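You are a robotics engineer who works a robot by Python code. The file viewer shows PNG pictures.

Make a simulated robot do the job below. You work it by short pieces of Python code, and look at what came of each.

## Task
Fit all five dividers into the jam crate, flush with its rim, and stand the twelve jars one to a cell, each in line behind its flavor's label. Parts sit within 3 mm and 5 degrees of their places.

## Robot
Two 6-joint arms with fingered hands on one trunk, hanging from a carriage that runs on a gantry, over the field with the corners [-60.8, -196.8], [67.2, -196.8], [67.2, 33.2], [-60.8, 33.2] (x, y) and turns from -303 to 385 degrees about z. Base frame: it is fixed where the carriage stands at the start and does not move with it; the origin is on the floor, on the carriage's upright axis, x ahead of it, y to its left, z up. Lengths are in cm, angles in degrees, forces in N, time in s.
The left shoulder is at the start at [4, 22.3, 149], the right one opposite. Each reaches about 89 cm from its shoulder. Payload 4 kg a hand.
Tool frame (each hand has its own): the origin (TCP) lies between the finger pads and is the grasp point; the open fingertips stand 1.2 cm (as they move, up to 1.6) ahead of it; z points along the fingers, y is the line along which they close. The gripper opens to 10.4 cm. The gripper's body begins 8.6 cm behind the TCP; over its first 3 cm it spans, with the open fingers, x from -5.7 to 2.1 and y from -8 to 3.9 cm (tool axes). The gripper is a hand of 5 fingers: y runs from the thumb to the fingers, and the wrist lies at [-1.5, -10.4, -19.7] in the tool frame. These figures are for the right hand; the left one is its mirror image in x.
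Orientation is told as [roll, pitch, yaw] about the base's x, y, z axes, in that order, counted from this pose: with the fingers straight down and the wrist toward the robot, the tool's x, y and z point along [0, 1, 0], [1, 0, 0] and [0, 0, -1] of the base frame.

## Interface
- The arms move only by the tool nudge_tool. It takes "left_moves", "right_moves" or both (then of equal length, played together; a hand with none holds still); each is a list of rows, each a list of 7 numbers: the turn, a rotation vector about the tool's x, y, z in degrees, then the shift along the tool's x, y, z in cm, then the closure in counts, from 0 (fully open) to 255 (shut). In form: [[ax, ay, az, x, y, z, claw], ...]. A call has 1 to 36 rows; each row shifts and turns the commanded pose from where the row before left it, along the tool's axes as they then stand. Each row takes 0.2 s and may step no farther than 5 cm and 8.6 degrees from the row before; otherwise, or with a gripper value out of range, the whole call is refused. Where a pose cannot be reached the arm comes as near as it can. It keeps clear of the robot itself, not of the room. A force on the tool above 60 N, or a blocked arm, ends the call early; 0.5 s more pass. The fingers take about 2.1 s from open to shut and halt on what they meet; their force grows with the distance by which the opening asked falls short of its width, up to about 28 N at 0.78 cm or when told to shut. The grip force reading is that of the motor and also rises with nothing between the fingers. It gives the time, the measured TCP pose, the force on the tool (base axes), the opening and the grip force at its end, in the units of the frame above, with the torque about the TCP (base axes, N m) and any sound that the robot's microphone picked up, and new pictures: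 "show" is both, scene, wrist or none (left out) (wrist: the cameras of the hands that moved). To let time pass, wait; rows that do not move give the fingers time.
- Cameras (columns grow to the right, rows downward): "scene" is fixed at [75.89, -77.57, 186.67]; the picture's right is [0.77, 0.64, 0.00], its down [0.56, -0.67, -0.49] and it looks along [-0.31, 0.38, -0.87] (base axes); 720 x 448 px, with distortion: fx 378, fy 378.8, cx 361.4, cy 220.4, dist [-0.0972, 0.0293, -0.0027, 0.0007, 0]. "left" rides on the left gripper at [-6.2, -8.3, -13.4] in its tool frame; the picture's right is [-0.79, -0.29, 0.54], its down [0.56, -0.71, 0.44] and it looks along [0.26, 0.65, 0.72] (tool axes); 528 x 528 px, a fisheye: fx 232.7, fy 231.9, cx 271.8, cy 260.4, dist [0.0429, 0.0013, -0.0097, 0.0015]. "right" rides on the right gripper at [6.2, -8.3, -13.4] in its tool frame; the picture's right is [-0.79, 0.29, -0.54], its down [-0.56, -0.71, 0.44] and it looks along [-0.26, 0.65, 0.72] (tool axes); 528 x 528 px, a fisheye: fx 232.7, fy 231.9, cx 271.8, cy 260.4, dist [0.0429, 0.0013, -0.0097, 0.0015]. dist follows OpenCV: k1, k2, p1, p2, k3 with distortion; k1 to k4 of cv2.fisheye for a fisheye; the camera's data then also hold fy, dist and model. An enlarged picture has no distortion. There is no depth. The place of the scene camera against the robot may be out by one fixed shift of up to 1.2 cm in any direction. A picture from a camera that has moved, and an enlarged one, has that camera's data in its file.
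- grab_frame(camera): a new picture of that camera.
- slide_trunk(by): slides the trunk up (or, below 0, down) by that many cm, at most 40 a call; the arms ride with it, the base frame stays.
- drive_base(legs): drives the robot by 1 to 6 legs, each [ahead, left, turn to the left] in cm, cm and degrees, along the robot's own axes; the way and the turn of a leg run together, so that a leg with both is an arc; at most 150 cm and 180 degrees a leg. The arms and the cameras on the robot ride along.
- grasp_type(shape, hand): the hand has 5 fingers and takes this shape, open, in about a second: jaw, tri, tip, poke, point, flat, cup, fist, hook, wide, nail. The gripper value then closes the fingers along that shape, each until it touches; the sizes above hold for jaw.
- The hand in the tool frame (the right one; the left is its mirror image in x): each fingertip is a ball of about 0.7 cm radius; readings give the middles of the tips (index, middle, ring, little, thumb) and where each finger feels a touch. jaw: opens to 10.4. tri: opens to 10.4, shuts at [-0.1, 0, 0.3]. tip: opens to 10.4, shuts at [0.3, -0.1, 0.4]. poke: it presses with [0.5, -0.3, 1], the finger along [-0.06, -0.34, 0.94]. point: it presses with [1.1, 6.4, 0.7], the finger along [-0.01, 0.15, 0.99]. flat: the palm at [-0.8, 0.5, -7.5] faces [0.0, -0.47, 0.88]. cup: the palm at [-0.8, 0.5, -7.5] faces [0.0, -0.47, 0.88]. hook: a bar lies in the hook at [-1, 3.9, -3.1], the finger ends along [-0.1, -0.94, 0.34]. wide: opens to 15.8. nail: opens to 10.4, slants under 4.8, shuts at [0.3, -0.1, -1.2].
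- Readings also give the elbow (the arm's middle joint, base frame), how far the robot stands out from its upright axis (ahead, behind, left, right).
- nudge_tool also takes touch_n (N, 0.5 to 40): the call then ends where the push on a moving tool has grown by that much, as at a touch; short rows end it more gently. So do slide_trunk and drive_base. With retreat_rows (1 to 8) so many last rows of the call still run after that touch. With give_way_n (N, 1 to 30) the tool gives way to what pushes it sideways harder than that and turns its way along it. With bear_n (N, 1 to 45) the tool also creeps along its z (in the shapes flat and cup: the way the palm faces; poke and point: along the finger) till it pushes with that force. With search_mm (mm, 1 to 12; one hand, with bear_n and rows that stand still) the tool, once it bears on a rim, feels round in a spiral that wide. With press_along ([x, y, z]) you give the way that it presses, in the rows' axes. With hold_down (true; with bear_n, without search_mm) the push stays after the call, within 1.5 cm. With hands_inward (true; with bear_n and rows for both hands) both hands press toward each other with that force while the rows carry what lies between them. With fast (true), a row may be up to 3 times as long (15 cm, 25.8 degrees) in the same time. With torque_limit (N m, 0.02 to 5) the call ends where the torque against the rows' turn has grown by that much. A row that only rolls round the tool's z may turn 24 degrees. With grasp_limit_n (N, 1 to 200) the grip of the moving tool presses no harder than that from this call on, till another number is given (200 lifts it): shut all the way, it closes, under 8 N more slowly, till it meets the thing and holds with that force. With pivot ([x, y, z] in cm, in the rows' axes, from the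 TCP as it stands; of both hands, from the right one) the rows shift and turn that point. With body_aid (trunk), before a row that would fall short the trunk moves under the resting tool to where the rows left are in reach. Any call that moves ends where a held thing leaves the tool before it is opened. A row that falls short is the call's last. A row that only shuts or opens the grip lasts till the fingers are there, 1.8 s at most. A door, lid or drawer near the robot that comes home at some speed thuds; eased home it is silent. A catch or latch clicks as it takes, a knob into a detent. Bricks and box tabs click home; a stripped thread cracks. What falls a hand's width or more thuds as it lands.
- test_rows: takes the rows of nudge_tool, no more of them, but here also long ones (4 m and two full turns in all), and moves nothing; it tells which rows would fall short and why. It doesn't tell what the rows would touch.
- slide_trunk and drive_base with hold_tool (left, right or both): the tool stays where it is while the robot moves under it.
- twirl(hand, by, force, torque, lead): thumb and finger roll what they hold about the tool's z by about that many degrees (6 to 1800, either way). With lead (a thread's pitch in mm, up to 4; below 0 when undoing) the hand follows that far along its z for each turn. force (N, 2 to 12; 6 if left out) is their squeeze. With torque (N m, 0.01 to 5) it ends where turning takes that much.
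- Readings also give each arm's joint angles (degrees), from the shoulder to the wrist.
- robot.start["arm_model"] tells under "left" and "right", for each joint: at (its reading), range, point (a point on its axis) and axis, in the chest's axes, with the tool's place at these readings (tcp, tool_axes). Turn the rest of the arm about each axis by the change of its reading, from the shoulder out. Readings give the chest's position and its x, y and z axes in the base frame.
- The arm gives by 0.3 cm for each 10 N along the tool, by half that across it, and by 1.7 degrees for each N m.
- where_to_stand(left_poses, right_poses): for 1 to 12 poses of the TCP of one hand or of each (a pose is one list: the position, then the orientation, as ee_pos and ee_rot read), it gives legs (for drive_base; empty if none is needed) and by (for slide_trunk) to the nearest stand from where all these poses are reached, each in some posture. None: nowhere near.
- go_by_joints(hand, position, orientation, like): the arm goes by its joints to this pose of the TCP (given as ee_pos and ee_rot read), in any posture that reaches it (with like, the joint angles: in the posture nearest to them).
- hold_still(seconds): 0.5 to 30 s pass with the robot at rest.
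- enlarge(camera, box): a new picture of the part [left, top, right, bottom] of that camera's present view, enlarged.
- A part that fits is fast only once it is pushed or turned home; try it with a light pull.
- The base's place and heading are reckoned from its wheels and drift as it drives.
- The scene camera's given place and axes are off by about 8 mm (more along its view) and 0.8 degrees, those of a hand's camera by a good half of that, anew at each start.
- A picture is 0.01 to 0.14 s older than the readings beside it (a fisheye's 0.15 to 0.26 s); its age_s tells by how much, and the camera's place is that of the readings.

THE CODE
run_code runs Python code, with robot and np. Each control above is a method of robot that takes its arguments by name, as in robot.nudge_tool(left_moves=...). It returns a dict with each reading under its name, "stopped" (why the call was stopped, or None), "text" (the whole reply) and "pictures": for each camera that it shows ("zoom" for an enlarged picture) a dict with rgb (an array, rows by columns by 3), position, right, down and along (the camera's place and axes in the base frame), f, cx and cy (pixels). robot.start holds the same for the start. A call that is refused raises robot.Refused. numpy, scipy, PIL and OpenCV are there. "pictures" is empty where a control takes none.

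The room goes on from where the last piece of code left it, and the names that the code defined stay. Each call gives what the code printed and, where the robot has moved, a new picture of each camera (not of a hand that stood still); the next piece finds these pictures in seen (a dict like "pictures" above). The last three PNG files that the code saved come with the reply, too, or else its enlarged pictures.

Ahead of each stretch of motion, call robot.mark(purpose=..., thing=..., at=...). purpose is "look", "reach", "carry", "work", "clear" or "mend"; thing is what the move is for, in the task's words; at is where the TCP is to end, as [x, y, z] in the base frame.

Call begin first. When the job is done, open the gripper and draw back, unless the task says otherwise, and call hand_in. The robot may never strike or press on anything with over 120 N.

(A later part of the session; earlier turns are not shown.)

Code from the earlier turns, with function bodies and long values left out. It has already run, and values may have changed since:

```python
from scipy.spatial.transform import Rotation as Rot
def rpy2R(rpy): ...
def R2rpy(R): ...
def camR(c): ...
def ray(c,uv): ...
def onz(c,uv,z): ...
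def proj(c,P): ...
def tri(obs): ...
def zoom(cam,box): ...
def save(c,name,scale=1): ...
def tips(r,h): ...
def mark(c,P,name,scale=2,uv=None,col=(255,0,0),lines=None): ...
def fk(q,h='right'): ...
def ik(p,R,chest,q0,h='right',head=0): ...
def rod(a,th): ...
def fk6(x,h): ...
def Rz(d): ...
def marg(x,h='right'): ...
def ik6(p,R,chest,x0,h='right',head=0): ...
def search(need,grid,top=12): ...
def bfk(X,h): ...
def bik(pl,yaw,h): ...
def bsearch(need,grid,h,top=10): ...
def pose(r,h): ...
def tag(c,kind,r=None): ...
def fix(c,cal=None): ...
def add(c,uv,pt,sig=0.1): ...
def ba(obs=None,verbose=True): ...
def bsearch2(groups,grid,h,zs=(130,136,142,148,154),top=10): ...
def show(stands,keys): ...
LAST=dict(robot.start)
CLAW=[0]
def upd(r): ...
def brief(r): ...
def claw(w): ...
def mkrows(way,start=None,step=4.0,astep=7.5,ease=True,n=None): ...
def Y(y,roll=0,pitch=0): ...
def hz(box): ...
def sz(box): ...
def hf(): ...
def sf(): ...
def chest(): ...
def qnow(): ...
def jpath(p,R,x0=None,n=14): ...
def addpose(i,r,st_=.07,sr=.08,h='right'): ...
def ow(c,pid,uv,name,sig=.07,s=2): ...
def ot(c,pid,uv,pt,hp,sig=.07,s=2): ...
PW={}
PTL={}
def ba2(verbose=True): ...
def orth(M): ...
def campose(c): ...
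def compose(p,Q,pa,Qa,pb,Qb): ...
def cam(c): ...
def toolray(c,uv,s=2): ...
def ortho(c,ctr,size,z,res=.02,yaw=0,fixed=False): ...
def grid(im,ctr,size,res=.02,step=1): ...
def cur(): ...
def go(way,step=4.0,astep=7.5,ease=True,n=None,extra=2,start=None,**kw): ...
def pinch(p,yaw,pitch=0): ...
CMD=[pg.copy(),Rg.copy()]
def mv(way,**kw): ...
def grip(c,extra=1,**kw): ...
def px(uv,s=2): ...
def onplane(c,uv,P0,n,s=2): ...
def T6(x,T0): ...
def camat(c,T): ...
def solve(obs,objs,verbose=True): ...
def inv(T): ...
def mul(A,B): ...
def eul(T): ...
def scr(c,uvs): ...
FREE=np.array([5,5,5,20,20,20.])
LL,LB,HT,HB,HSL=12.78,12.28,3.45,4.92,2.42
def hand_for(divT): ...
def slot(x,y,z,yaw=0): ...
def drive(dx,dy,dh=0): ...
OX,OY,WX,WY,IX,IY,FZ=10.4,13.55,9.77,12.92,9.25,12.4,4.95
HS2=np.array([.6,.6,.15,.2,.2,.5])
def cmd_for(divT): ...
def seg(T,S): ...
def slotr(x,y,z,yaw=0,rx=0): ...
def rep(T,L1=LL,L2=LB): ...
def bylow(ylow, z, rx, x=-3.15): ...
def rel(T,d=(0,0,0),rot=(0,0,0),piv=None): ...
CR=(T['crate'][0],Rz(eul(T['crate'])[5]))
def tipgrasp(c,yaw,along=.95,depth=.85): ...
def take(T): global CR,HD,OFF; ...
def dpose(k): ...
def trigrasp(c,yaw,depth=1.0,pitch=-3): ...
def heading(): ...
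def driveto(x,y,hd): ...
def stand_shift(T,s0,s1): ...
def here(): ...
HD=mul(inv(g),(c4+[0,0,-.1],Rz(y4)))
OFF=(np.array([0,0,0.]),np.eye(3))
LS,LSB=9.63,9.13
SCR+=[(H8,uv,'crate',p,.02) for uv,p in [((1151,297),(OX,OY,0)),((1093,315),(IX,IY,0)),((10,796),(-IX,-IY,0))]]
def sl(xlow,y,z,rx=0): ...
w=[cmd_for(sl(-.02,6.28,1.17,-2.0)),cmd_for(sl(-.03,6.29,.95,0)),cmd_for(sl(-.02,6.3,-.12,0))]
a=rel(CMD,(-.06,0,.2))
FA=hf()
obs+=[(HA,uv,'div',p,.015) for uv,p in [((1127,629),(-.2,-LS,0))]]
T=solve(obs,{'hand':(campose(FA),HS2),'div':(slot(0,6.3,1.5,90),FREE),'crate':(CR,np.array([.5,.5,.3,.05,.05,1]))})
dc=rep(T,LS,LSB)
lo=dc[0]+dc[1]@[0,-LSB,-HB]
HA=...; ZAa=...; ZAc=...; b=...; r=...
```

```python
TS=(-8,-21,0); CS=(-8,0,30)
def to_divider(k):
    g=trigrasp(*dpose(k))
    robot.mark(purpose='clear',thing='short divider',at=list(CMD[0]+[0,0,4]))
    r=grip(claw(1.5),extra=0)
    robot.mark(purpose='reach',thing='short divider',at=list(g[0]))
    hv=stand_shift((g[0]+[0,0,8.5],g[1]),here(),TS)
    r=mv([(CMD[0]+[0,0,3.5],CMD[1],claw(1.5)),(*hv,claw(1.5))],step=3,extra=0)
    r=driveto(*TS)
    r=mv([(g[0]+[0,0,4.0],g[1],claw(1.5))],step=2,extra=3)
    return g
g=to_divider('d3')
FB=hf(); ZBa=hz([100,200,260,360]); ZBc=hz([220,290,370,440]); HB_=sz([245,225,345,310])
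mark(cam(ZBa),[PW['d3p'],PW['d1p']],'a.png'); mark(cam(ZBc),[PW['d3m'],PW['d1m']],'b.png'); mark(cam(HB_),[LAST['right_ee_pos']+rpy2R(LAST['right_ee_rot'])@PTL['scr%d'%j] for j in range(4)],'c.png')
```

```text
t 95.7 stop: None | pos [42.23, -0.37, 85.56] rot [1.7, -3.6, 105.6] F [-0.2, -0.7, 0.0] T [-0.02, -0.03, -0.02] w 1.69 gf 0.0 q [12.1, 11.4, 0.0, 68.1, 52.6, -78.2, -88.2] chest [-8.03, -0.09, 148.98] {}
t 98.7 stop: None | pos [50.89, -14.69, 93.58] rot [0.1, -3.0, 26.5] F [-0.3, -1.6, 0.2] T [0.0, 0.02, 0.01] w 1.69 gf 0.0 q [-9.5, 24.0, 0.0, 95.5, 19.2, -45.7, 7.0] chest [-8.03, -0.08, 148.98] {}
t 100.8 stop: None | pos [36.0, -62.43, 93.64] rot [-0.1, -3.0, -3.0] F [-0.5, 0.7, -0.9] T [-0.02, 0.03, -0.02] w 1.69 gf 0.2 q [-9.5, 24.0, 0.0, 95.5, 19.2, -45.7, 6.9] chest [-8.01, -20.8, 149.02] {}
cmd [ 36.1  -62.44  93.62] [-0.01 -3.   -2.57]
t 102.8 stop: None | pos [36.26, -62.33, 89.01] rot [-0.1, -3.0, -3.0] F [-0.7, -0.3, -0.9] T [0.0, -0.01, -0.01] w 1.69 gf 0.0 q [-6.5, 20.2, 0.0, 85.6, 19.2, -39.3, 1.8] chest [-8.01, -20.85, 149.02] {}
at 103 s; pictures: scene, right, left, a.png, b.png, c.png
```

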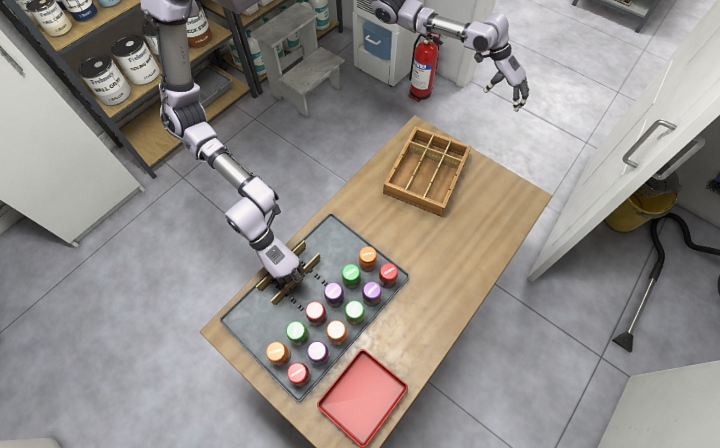

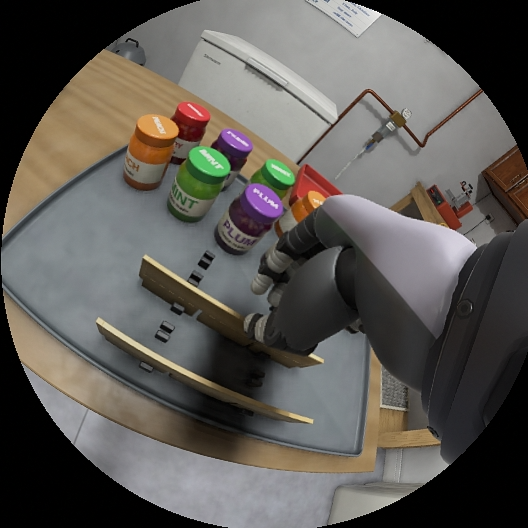

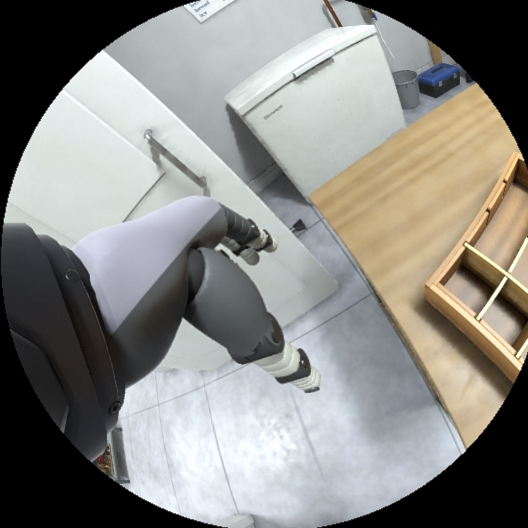

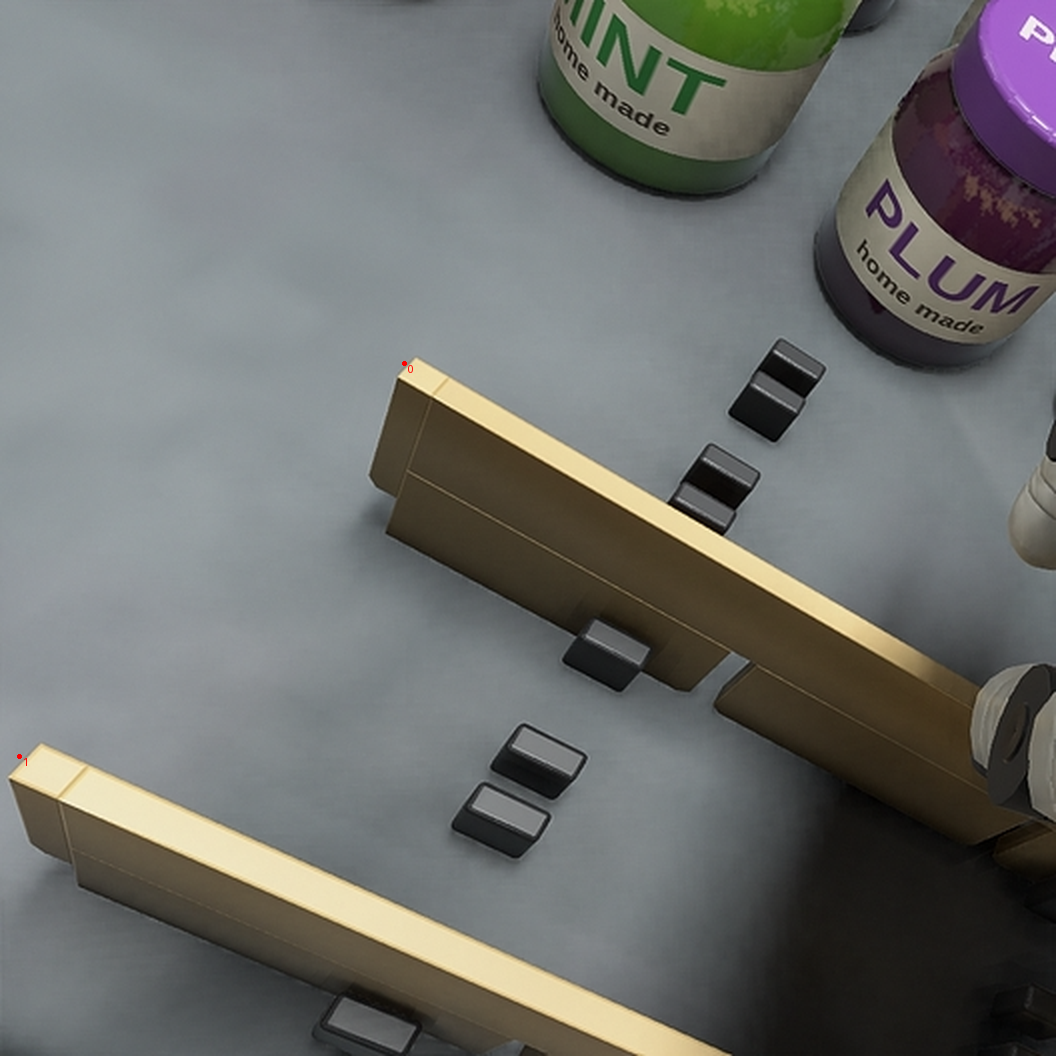

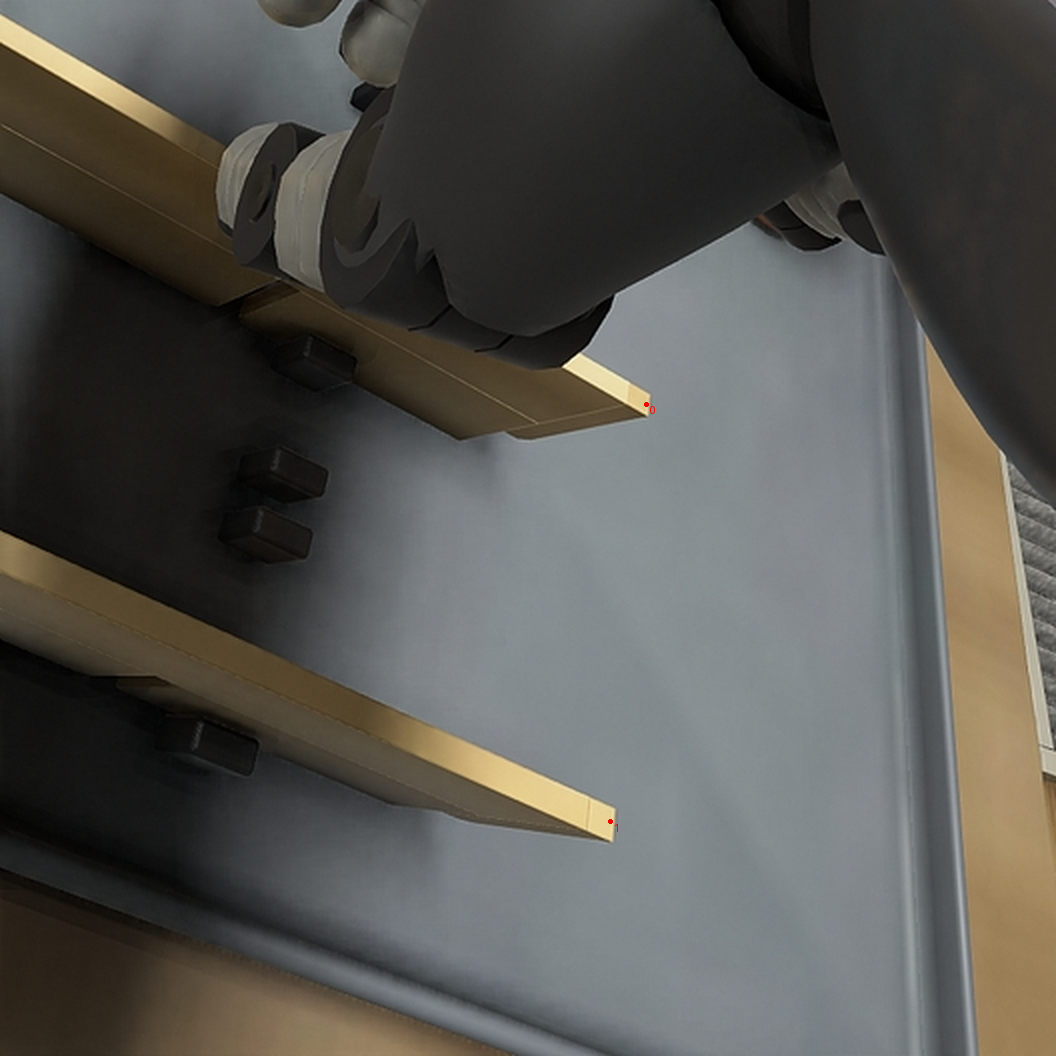

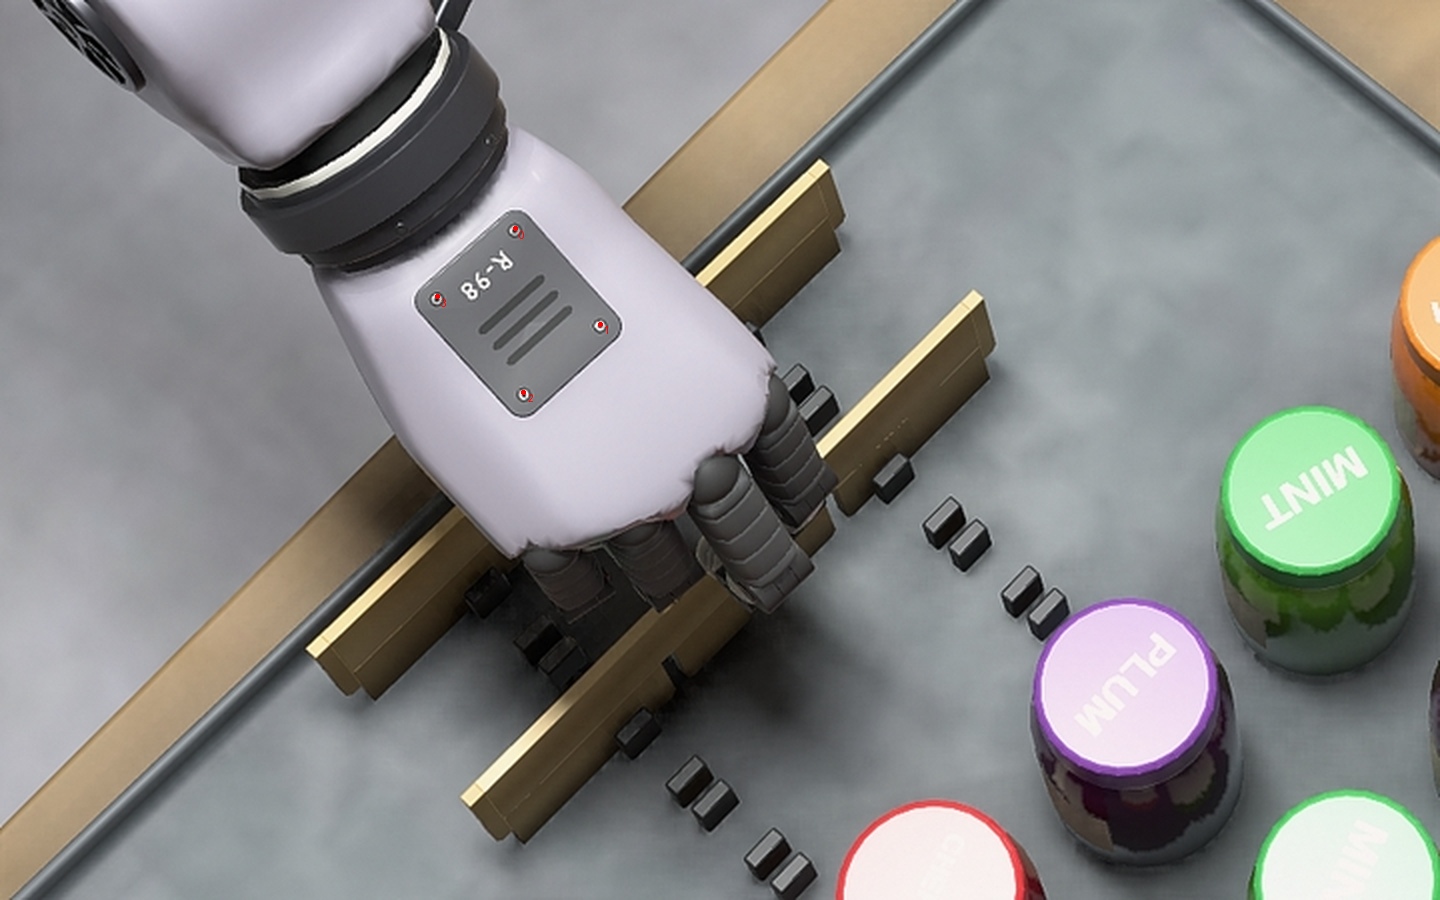

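```python
HDS=mul(inv((np.array([42.35,-.23,90.72]),Y(105.79,-.52,-3.86))),(np.array([42.34,-.17,91.45]),Rot.from_euler('xyz',[.03,-.26,103.23],degrees=True).as_matrix()))
def sync(): CMD[:]=list(cur())
def fetch_short(g,y):
    global HD,OFF
    sync(); g=(g[0]+[-.03,0,-.05],g[1])
    r=mv([(g[0]+[0,0,2.5],g[1],CLAW[0]),(g[0],g[1],CLAW[0])],step=1.0,touch_n=3,extra=0)
    assert r['stopped'] is None
    r=grip(255,extra=1,grasp_limit_n=16)
    assert sum(t is not None for t in r['right_touch'])==3
    robot.mark(purpose='carry',thing='short divider',at=list(slot(0,y,-.6)[0]))
    r=mv([(g[0]+[0,0,1.6],g[1],255)],step=.8,extra=0)
    r=mv([(g[0]+[0,0,9.6],g[1],255)],step=2.5,extra=0)
    r=driveto(*CS); sync()
    HD=HDS; OFF=(np.array([-.1,-.12,-.05]),np.eye(3))
    h=cmd_for(slot(0,y,5.7,90))
    return mv([(h[0]+[0,0,1.8],h[1],255),(*h,255)],step=3,astep=7.5,extra=3)
r=fetch_short(g,0)
F9=hf(); Z9a=hz([110,205,230,325]); Z9c=hz([265,305,365,405]); H9=sz([400,138,470,186])
save(Z9a,'a.png',2); save(Z9c,'b.png',2); save(H9,'c.png',2)
```

```text
t 104.9 stop: None | pos [36.3, -62.24, 85.09] rot [-0.1, -3.0, -2.0] F [-0.2, 1.1, 0.0] T [-0.01, -0.01, -0.01] w 1.69 gf 0.0 q [-3.5, 18.3, 0.0, 76.1, 22.3, -33.5, -4.9] chest [-8.02, -20.85, 149.02] {}
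t 106.6 stop: None | pos [36.29, -62.26, 85.09] rot [-0.1, -2.9, -2.0] F [1.1, -0.5, 0.7] T [-0.02, -0.02, 0.03] w 0.06 gf 15.9 q [-3.5, 18.3, 0.0, 76.1, 22.3, -33.5, -4.9] chest [-8.01, -20.85, 149.02] {'right_touch': [[0.59, 0.0, 0.33], [-0.97, 0.13, 0.41], None, None, [-0.02, -0.28, 0.26]]}
t 107.6 stop: None | pos [36.17, -62.47, 86.78] rot [-0.1, -2.9, -2.0] F [0.3, -0.3, -0.1] T [0.0, -0.02, 0.02] w 0.02 gf 15.5 q [-5.0, 19.3, 0.0, 80.3, 21.4, -36.0, -2.6] chest [-7.94, -20.77, 148.91] {'right_touch': [[0.63, 0.09, 0.31], [-1.01, 0.07, 0.3], None, None, [-0.04, -0.31, 0.31]]}
t 108.9 stop: None | pos [36.19, -62.5, 94.76] rot [-0.1, -2.9, -2.0] F [0.2, -0.6, -0.1] T [-0.01, -0.02, -0.02] w 0.02 gf 16.5 q [-9.5, 24.9, 0.0, 97.2, 20.3, -47.4, 6.4] chest [-7.93, -20.77, 148.91] {'right_touch': [[0.64, 0.07, 0.25], [-1.06, 0.14, 0.22], None, None, [-0.07, -0.29, 0.28]]}
t 111.0 stop: None | pos [51.24, -13.64, 94.62] rot [-0.1, -3.0, 28.6] F [-0.7, 0.1, -0.1] T [-0.01, 0.01, -0.01] w 0.02 gf 15.9 q [-9.4, 24.9, 0.0, 97.2, 20.4, -47.4, 6.4] chest [-8.2, -0.09, 149.0] {'right_touch': [[0.63, 0.25, 0.3], [-1.03, 0.12, 0.31], None, None, [-0.04, -0.28, 0.21]]}
cmd [ 51.03 -13.49  94.7 ] [ 0.02 -3.   28.22]
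t 114.8 stop: None | pos [43.76, -6.6, 91.2] rot [-0.6, -3.7, 105.7] F [-0.4, -0.9, 0.4] T [0.01, 0.0, 0.02] w 0.0 gf 16.0 q [4.2, 23.5, 0.0, 84.2, 63.5, -80.8, -81.9] chest [-8.2, -0.06, 149.0] {'right_touch': [[0.61, 0.15, 0.29], [-1.0, -0.03, 0.37], None, None, [0.0, -0.28, 0.2]]}
at 115 s; pictures: scene, right, left, a.png, b.png, c.png
```

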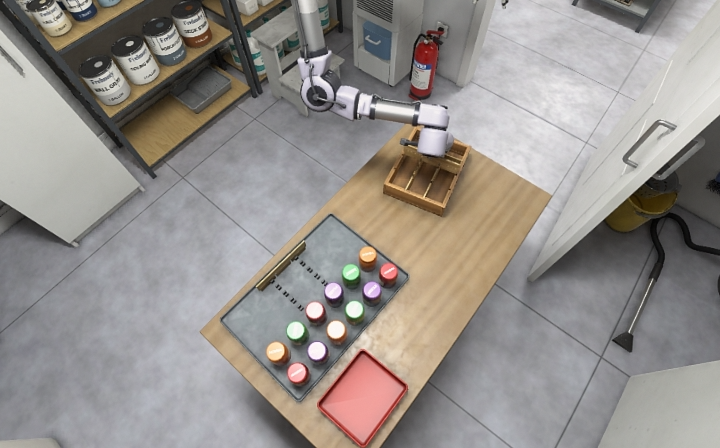

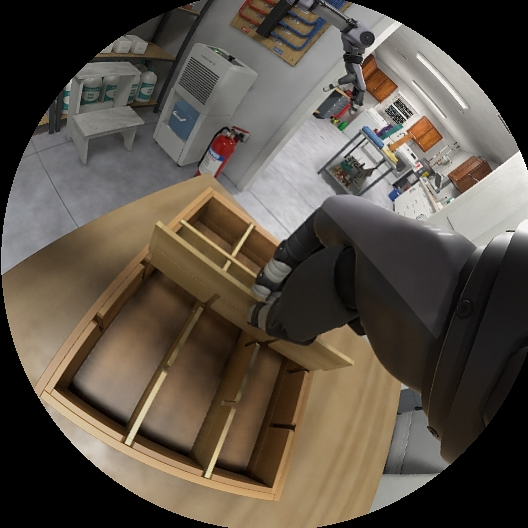

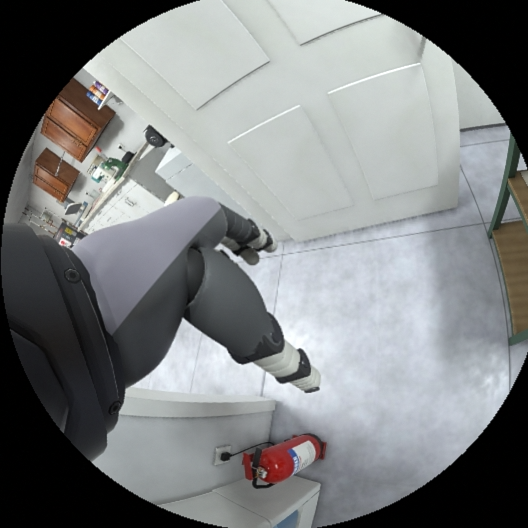

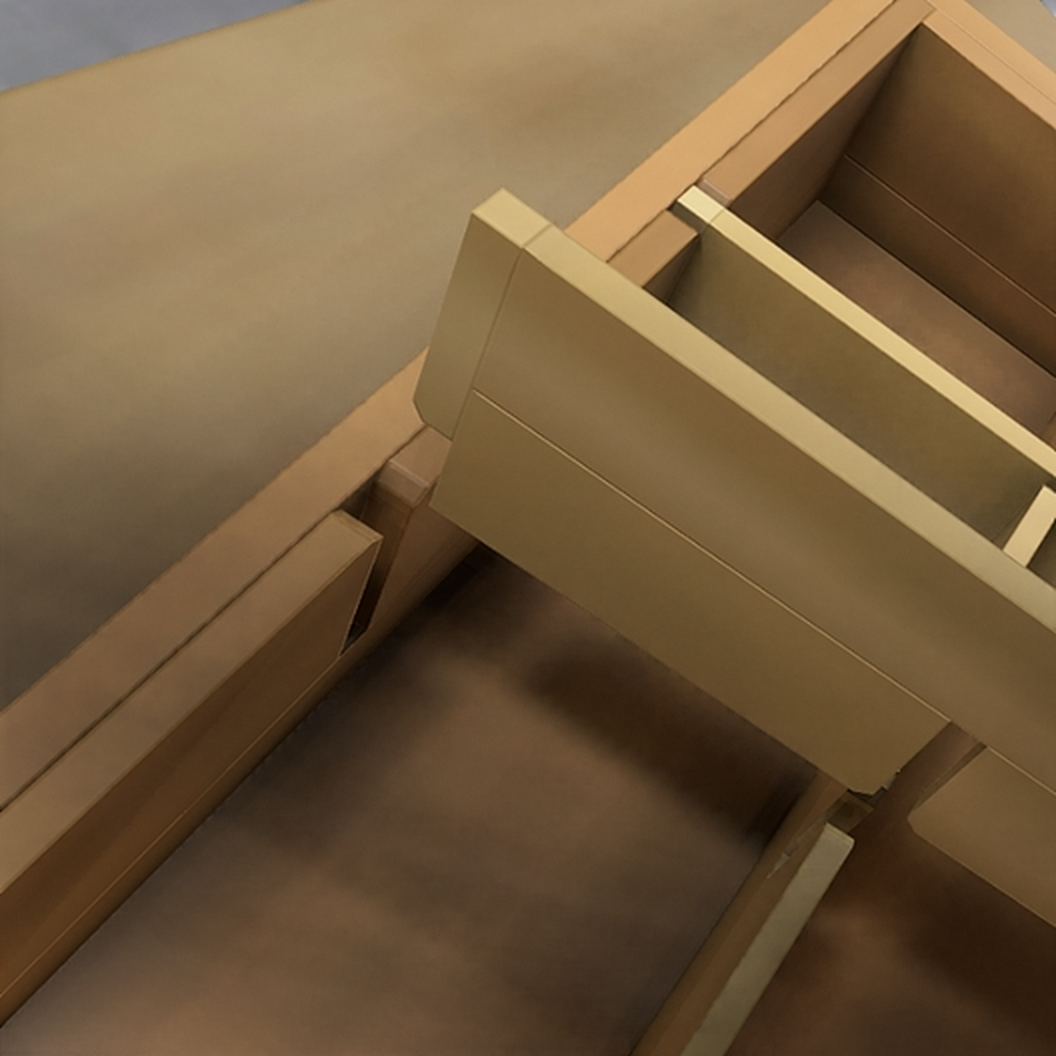

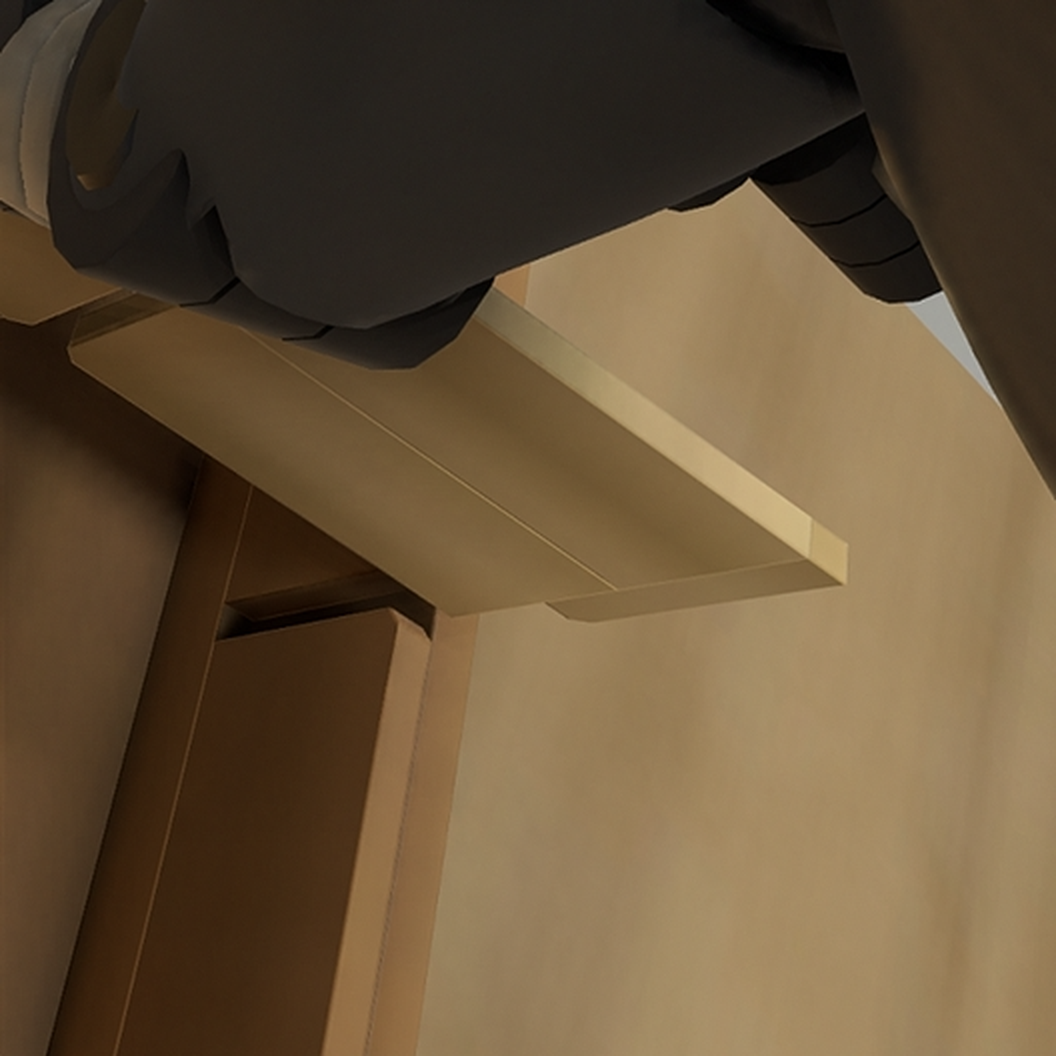

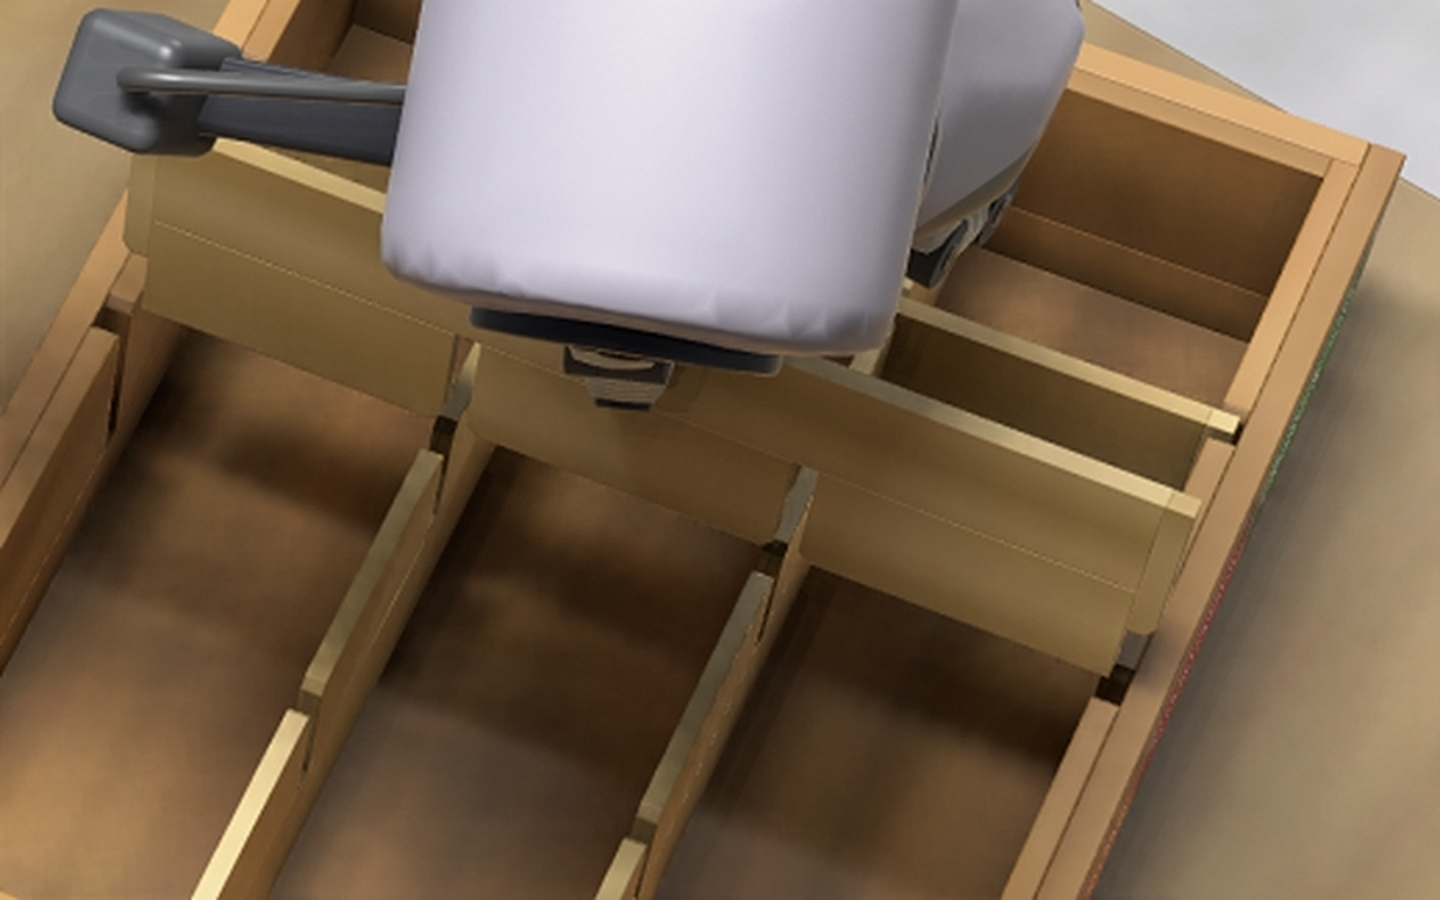

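```python
obs=[(Z9a,uv,'crate',p,.05) for uv,p in [((921,22),(-IX,IY,0)),((818,199),(-IX,IY,-FZ)),((390,459),(-WX,.44,0)),((426,484),(-IX,.44,0)),((330,513),(-WX,-.44,0)),((383,538),(-IX,-.27,-.17)),((341,655),(-IX,-.27,-HT))]]+SCR
obs+=[(Z9c,uv,'crate',p,.06) for uv,p in [((226,602),(IX,.27,-HT)),((216,641),(IX,-.27,-HT)),((398,621),(IX,-.44,0)),((431,640),(WX,-.44,0))]]
obs+=[(H9,uv,'crate',p,.015) for uv,p in [((1406,157),(OX,OY,0)),((1323,178),(IX,IY,0))]]
obs+=[(Z9a,uv,'div',p,.05) for uv,p in [((472,213),(-.2,LS,0)),((502,188),(.2,LS,0)),((524,247),(-.2,LSB,0)),((475,390),(-.2,LSB,-HSL)),((453,441),(-.2,LSB,-HT)),((430,506),(-.2,LSB,-HB)),((968,733),(-.2,3.15,-HSL))]]
obs+=[(Z9c,uv,'div',p,.05) for uv,p in [((847,586),(-.2,-LS,0)),((848,543),(.2,-LS,0)),((617,589),(-.2,-LSB,-HSL)),((453,616),(-.2,-LSB,-HB))]]
obs+=[(H9,uv,'div',p,.015) for uv,p in [((1194,519),(-.2,-LS,0)),((141,309),(-.2,LSB,-HB)),((1110,677),(-.2,-LSB,-HB))]]
T=solve(obs,{'hand':(campose(F9),HS2),'div':(slot(0,0,5.7,90),FREE),'crate':(CR,np.array([.5,.5,.3,.05,.05,1]))})
dc=rep(T,LS,LSB); take(T); e=eul(dc)
if abs(e[0])<.5 and abs(e[1])<.5 and abs(e[5]-90)<2:
    robot.mark(purpose='work',thing='short divider',at=list(slot(0,0,-.6)[0]))
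    w=[cmd_for(sl(-.05,0,5.15)),cmd_for(sl(-.05,0,1.75))]
    r=mv([(*w[0],255)],n=2,extra=0)
    r=mv([(*w[1],255)],step=.4,ease=False,touch_n=5,extra=2); print(r.get('right_mean force'))
    FA=hf(); ZAa=hz([110,205,230,325]); ZAc=hz([265,305,365,405]); HA=sz([400,138,470,186])
    save(ZAa,'a.png',2); save(ZAc,'b.png',2); save(HA,'c.png',2)
```

```text
res cm [0.01 0.02 0.03 0.04 0.03 0.04 0.03 0.04 0.03 0.03 0.01 0.02 0.05 0.08 0.12 0.04 0.06 0.04 0.05 0.04 0.03 0.04 0.01 0.08 0.07 0.05 0.02 0.02 0.03
 0.05 0.01 0.02 0.02 0.03 0.01 0.01 0.01 0.02 0.02 0.03 0.02 0.06 0.06 0.09]
hand [43.82 -6.35 91.31] [ -0.55  -3.99 105.92]
div [44.03 -6.45 92.05] [ -0.07  -0.87 102.33]
crate [43.78 -6.28 86.26] [ 0.    0.01 13.22]
div in crate [ 0.21 -0.22  5.79 -0.08 -0.87 89.11] tabs [-9.42 -0.02  2.33] [ 9.84 -0.32  2.35] low [-8.91 -0.01  0.86] [ 9.34 -0.29  0.88]
t 115.6 stop: None | pos [43.37, -6.32, 90.67] rot [-0.6, -2.8, 106.6] F [0.5, 1.3, -0.8] T [0.02, -0.01, -0.01] w 0.0 gf 15.8 q [4.4, 22.4, 0.0, 83.4, 61.6, -81.1, -82.9] chest [-8.21, -0.05, 149.0] {'right_touch': [[0.6, 0.11, 0.29], [-1.03, 0.0, 0.29], None, None, [0.04, -0.4, 0.29]]}
t 117.9 stop: None | pos [43.39, -6.44, 87.1] rot [-0.7, -2.9, 106.5] F [-0.2, 0.9, 0.5] T [0.0, 0.0, -0.03] w 0.0 gf 15.8 q [6.9, 20.3, 0.0, 74.4, 60.6, -78.3, -89.0] chest [-8.21, -0.04, 149.0] {'right_touch': [[0.59, 0.15, 0.31], [-1.01, 0.06, 0.41], None, None, [0.01, -0.32, 0.32]]}
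[0.23, 1.09, -0.02]
at 118 s; pictures: scene, right, a.png, b.png, c.png
```

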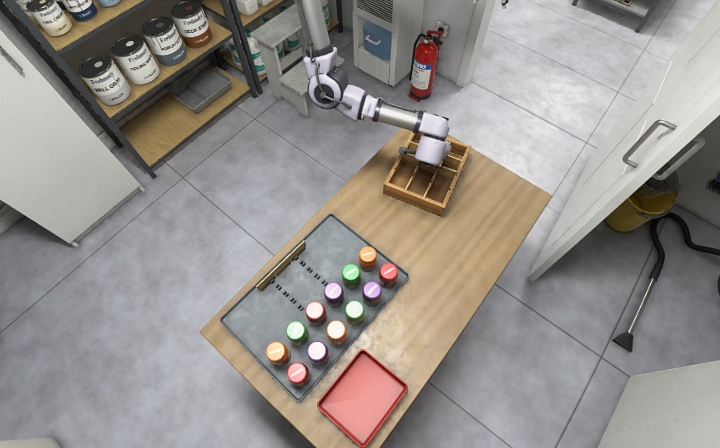

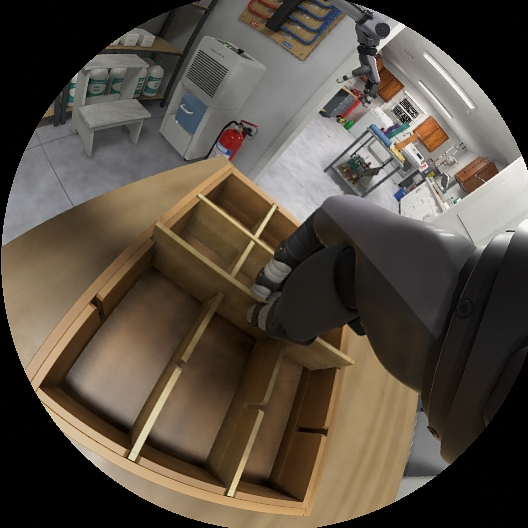

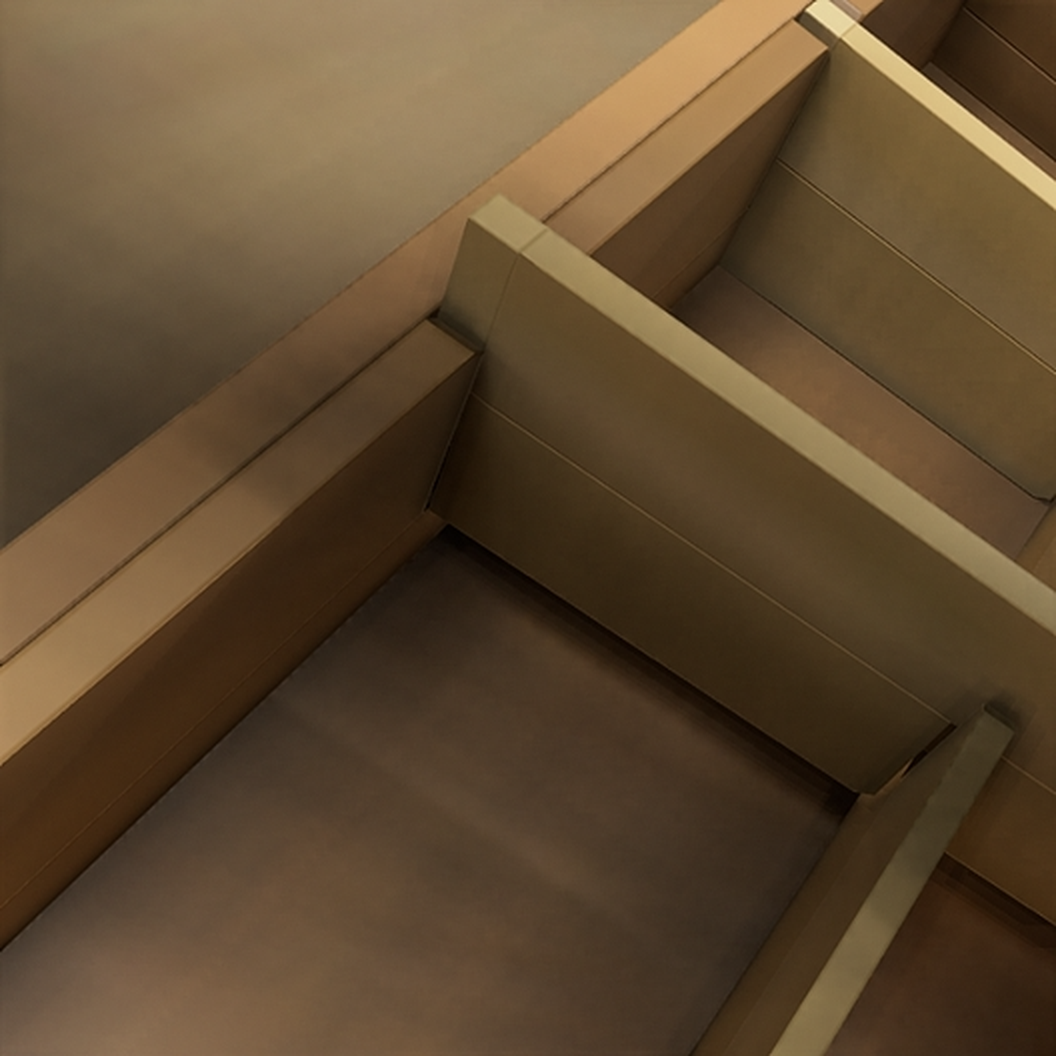

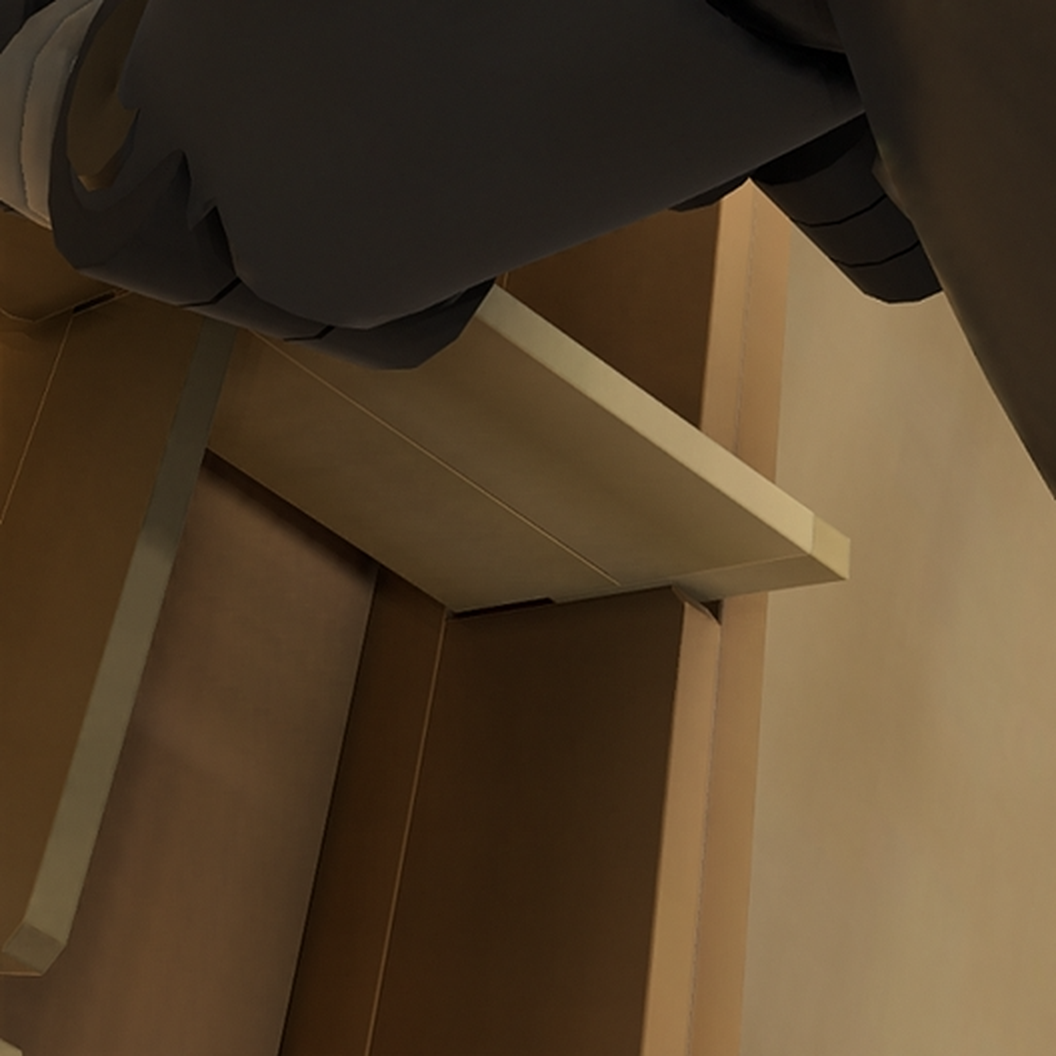

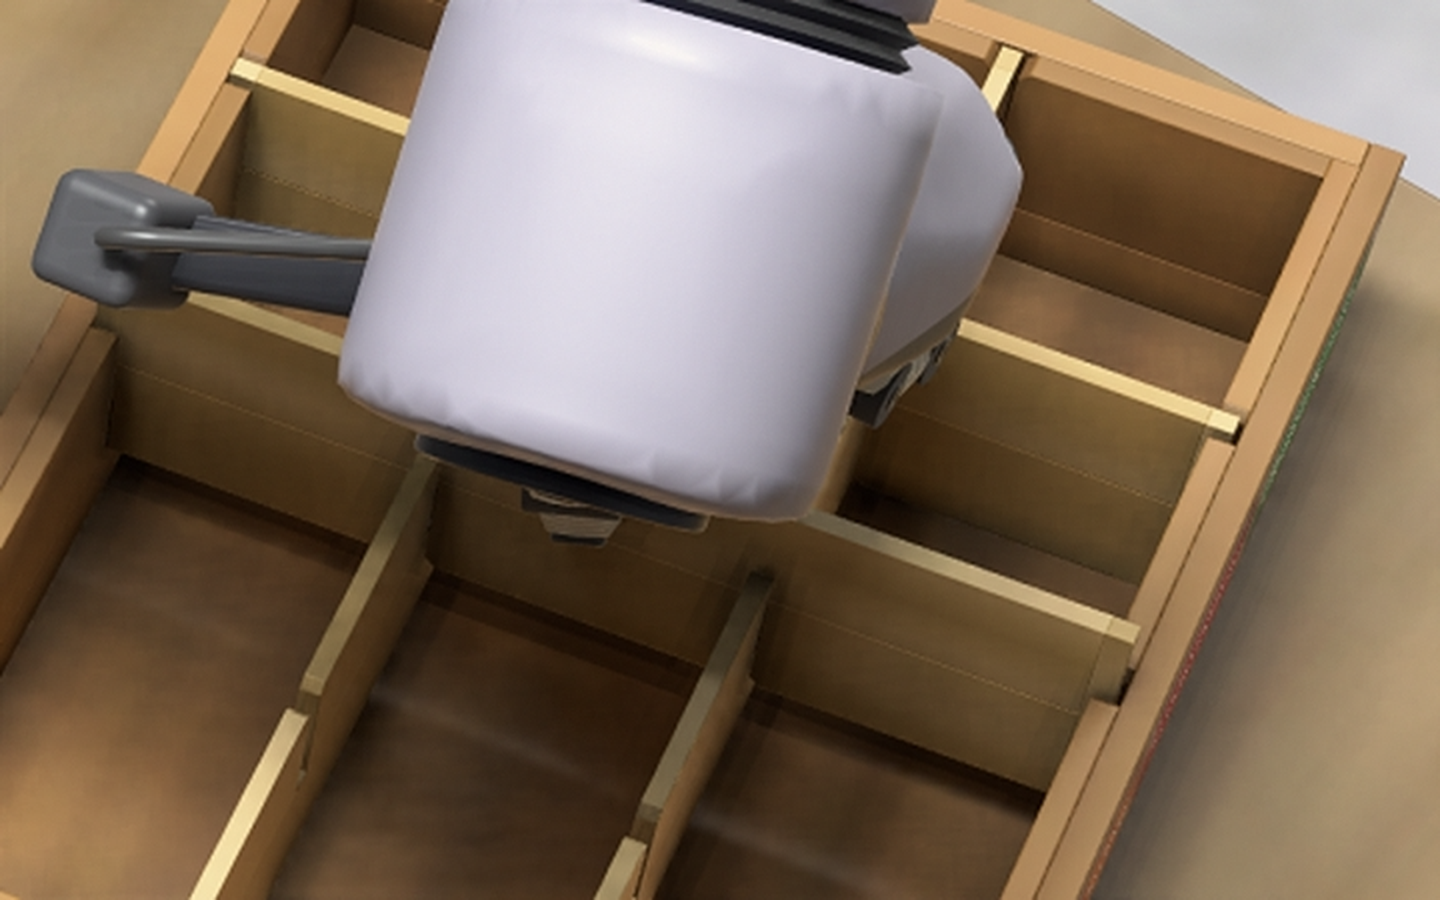

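```python
obs=[(ZAa,uv,'crate',p,.05) for uv,p in [((421,319),(-WX,-.44,0)),((479,352),(-IX,-.27,-.17)),((425,510),(-IX,-.27,-HT)),((791,20),(-WX,5.86,0)),((831,48),(-IX,6.03,-.17))]]+SCR
obs+=[(ZAc,uv,'crate',p,.06) for uv,p in [((445,620),(IX,-.27,-HT)),((684,602),(IX,-.44,0)),((720,625),(WX,-.44,0))]]
obs+=[(HA,uv,'crate',p,.015) for uv,p in [((1406,157),(OX,OY,0)),((1323,178),(IX,IY,0))]]
obs+=[(ZAa,uv,'div',p,.05) for uv,p in [((468,219),(-.2,LS,0)),((498,194),(.2,LS,0)),((520,253),(-.2,LSB,0)),((472,393),(-.2,LSB,-HSL)),((430,509),(-.2,LSB,-HB))]]
obs+=[(ZAc,uv,'div',p,.05) for uv,p in [((849,580),(-.2,-LS,0)),((850,537),(.2,-LS,0)),((619,584),(-.2,-LSB,-HSL)),((453,612),(-.2,-LSB,-HB))]]
obs+=[(HA,uv,'div',p,.015) for uv,p in [((1134,643),(-.2,-LS,0))]]
T=solve(obs,{'hand':(campose(FA),HS2),'div':(slot(0,0,1.75,90),FREE),'crate':(CR,np.array([.5,.5,.3,.05,.05,1]))})
dc=rep(T,LS,LSB); lo=dc[0]+dc[1]@[0,0,-HB]; dx=-.05-lo[0]; print(dx)
if abs(dx)<.2:
    a=rel(CMD,(dx,.04,-.1)); b=rel(a,(0,0,-eul(dc)[2]-.05))
    r=mv([(*a,255)],n=1,extra=0)
    r=mv([(*b,255)],step=.3,ease=False,touch_n=6,extra=2); print(r.get('right_mean force'))
    ZAa=hz([110,205,230,325]); ZAc=hz([265,305,365,405]); HA=sz([400,138,470,186])
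    save(ZAa,'a.png',2); save(ZAc,'b.png',2); save(HA,'c.png',2)
```

```text
res cm [0.01 0.01 0.03 0.02 0.03 0.04 0.03 0.03 0.02 0.02 0.05 0.08 0.12 0.03 0.05 0.05 0.05 0.04 0.03 0.04 0.02 0.08 0.08 0.01 0.02 0.03 0.04 0.01 0.02
 0.01 0.02 0.02 0.03 0.03 0.03 0.05 0.05]
hand [43.53 -6.31 87.21] [ -0.48  -2.82 106.74]
div [43.74 -6.39 87.94] [ -0.18  -0.1  103.45]
crate [43.77 -6.27 86.25] [ 0.02  0.01 13.22]
div in crate [-0.05 -0.11  1.69 -0.19 -0.07 90.23] tabs [-9.67 -0.15 -1.8 ] [ 9.59 -0.07 -1.73] low [-9.17 -0.14 -3.26] [ 9.09 -0.07 -3.2 ]
-0.011940679753180791
t 118.4 stop: None | pos [43.44, -6.52, 87.0] rot [-0.6, -2.8, 106.6] F [-0.5, 0.1, -0.4] T [-0.02, 0.01, 0.03] w 0.0 gf 15.5 q [6.9, 20.2, 0.0, 74.2, 60.5, -78.2, -89.2] chest [-8.2, -0.05, 149.0] {'right_touch': [[0.64, 0.09, 0.29], [-1.09, 0.1, 0.33], None, None, [0.03, -0.33, 0.35]]}
t 120.3 stop: stopped in row 7 (right hand): the force on the tool changed by as much as was asked; the commanded pose now lies on the row's line, as far along as the tool got | pos [43.47, -6.27, 85.56] rot [-0.6, -2.8, 106.6] F [-0.1, 0.9, 1.7] T [-0.01, -0.04, 0.03] w 0.0 gf 15.6 q [8.3, 19.3, 0.0, 70.0, 60.1, -76.9, -91.9] chest [-8.2, -0.06, 148.99] {'right_touch': [[0.61, 0.1, 0.35], [-1.04, 0.04, 0.38], None, None, [-0.06, -0.32, 0.35]]}
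None
at 120 s; pictures: scene, right, a.png, b.png, c.png
```

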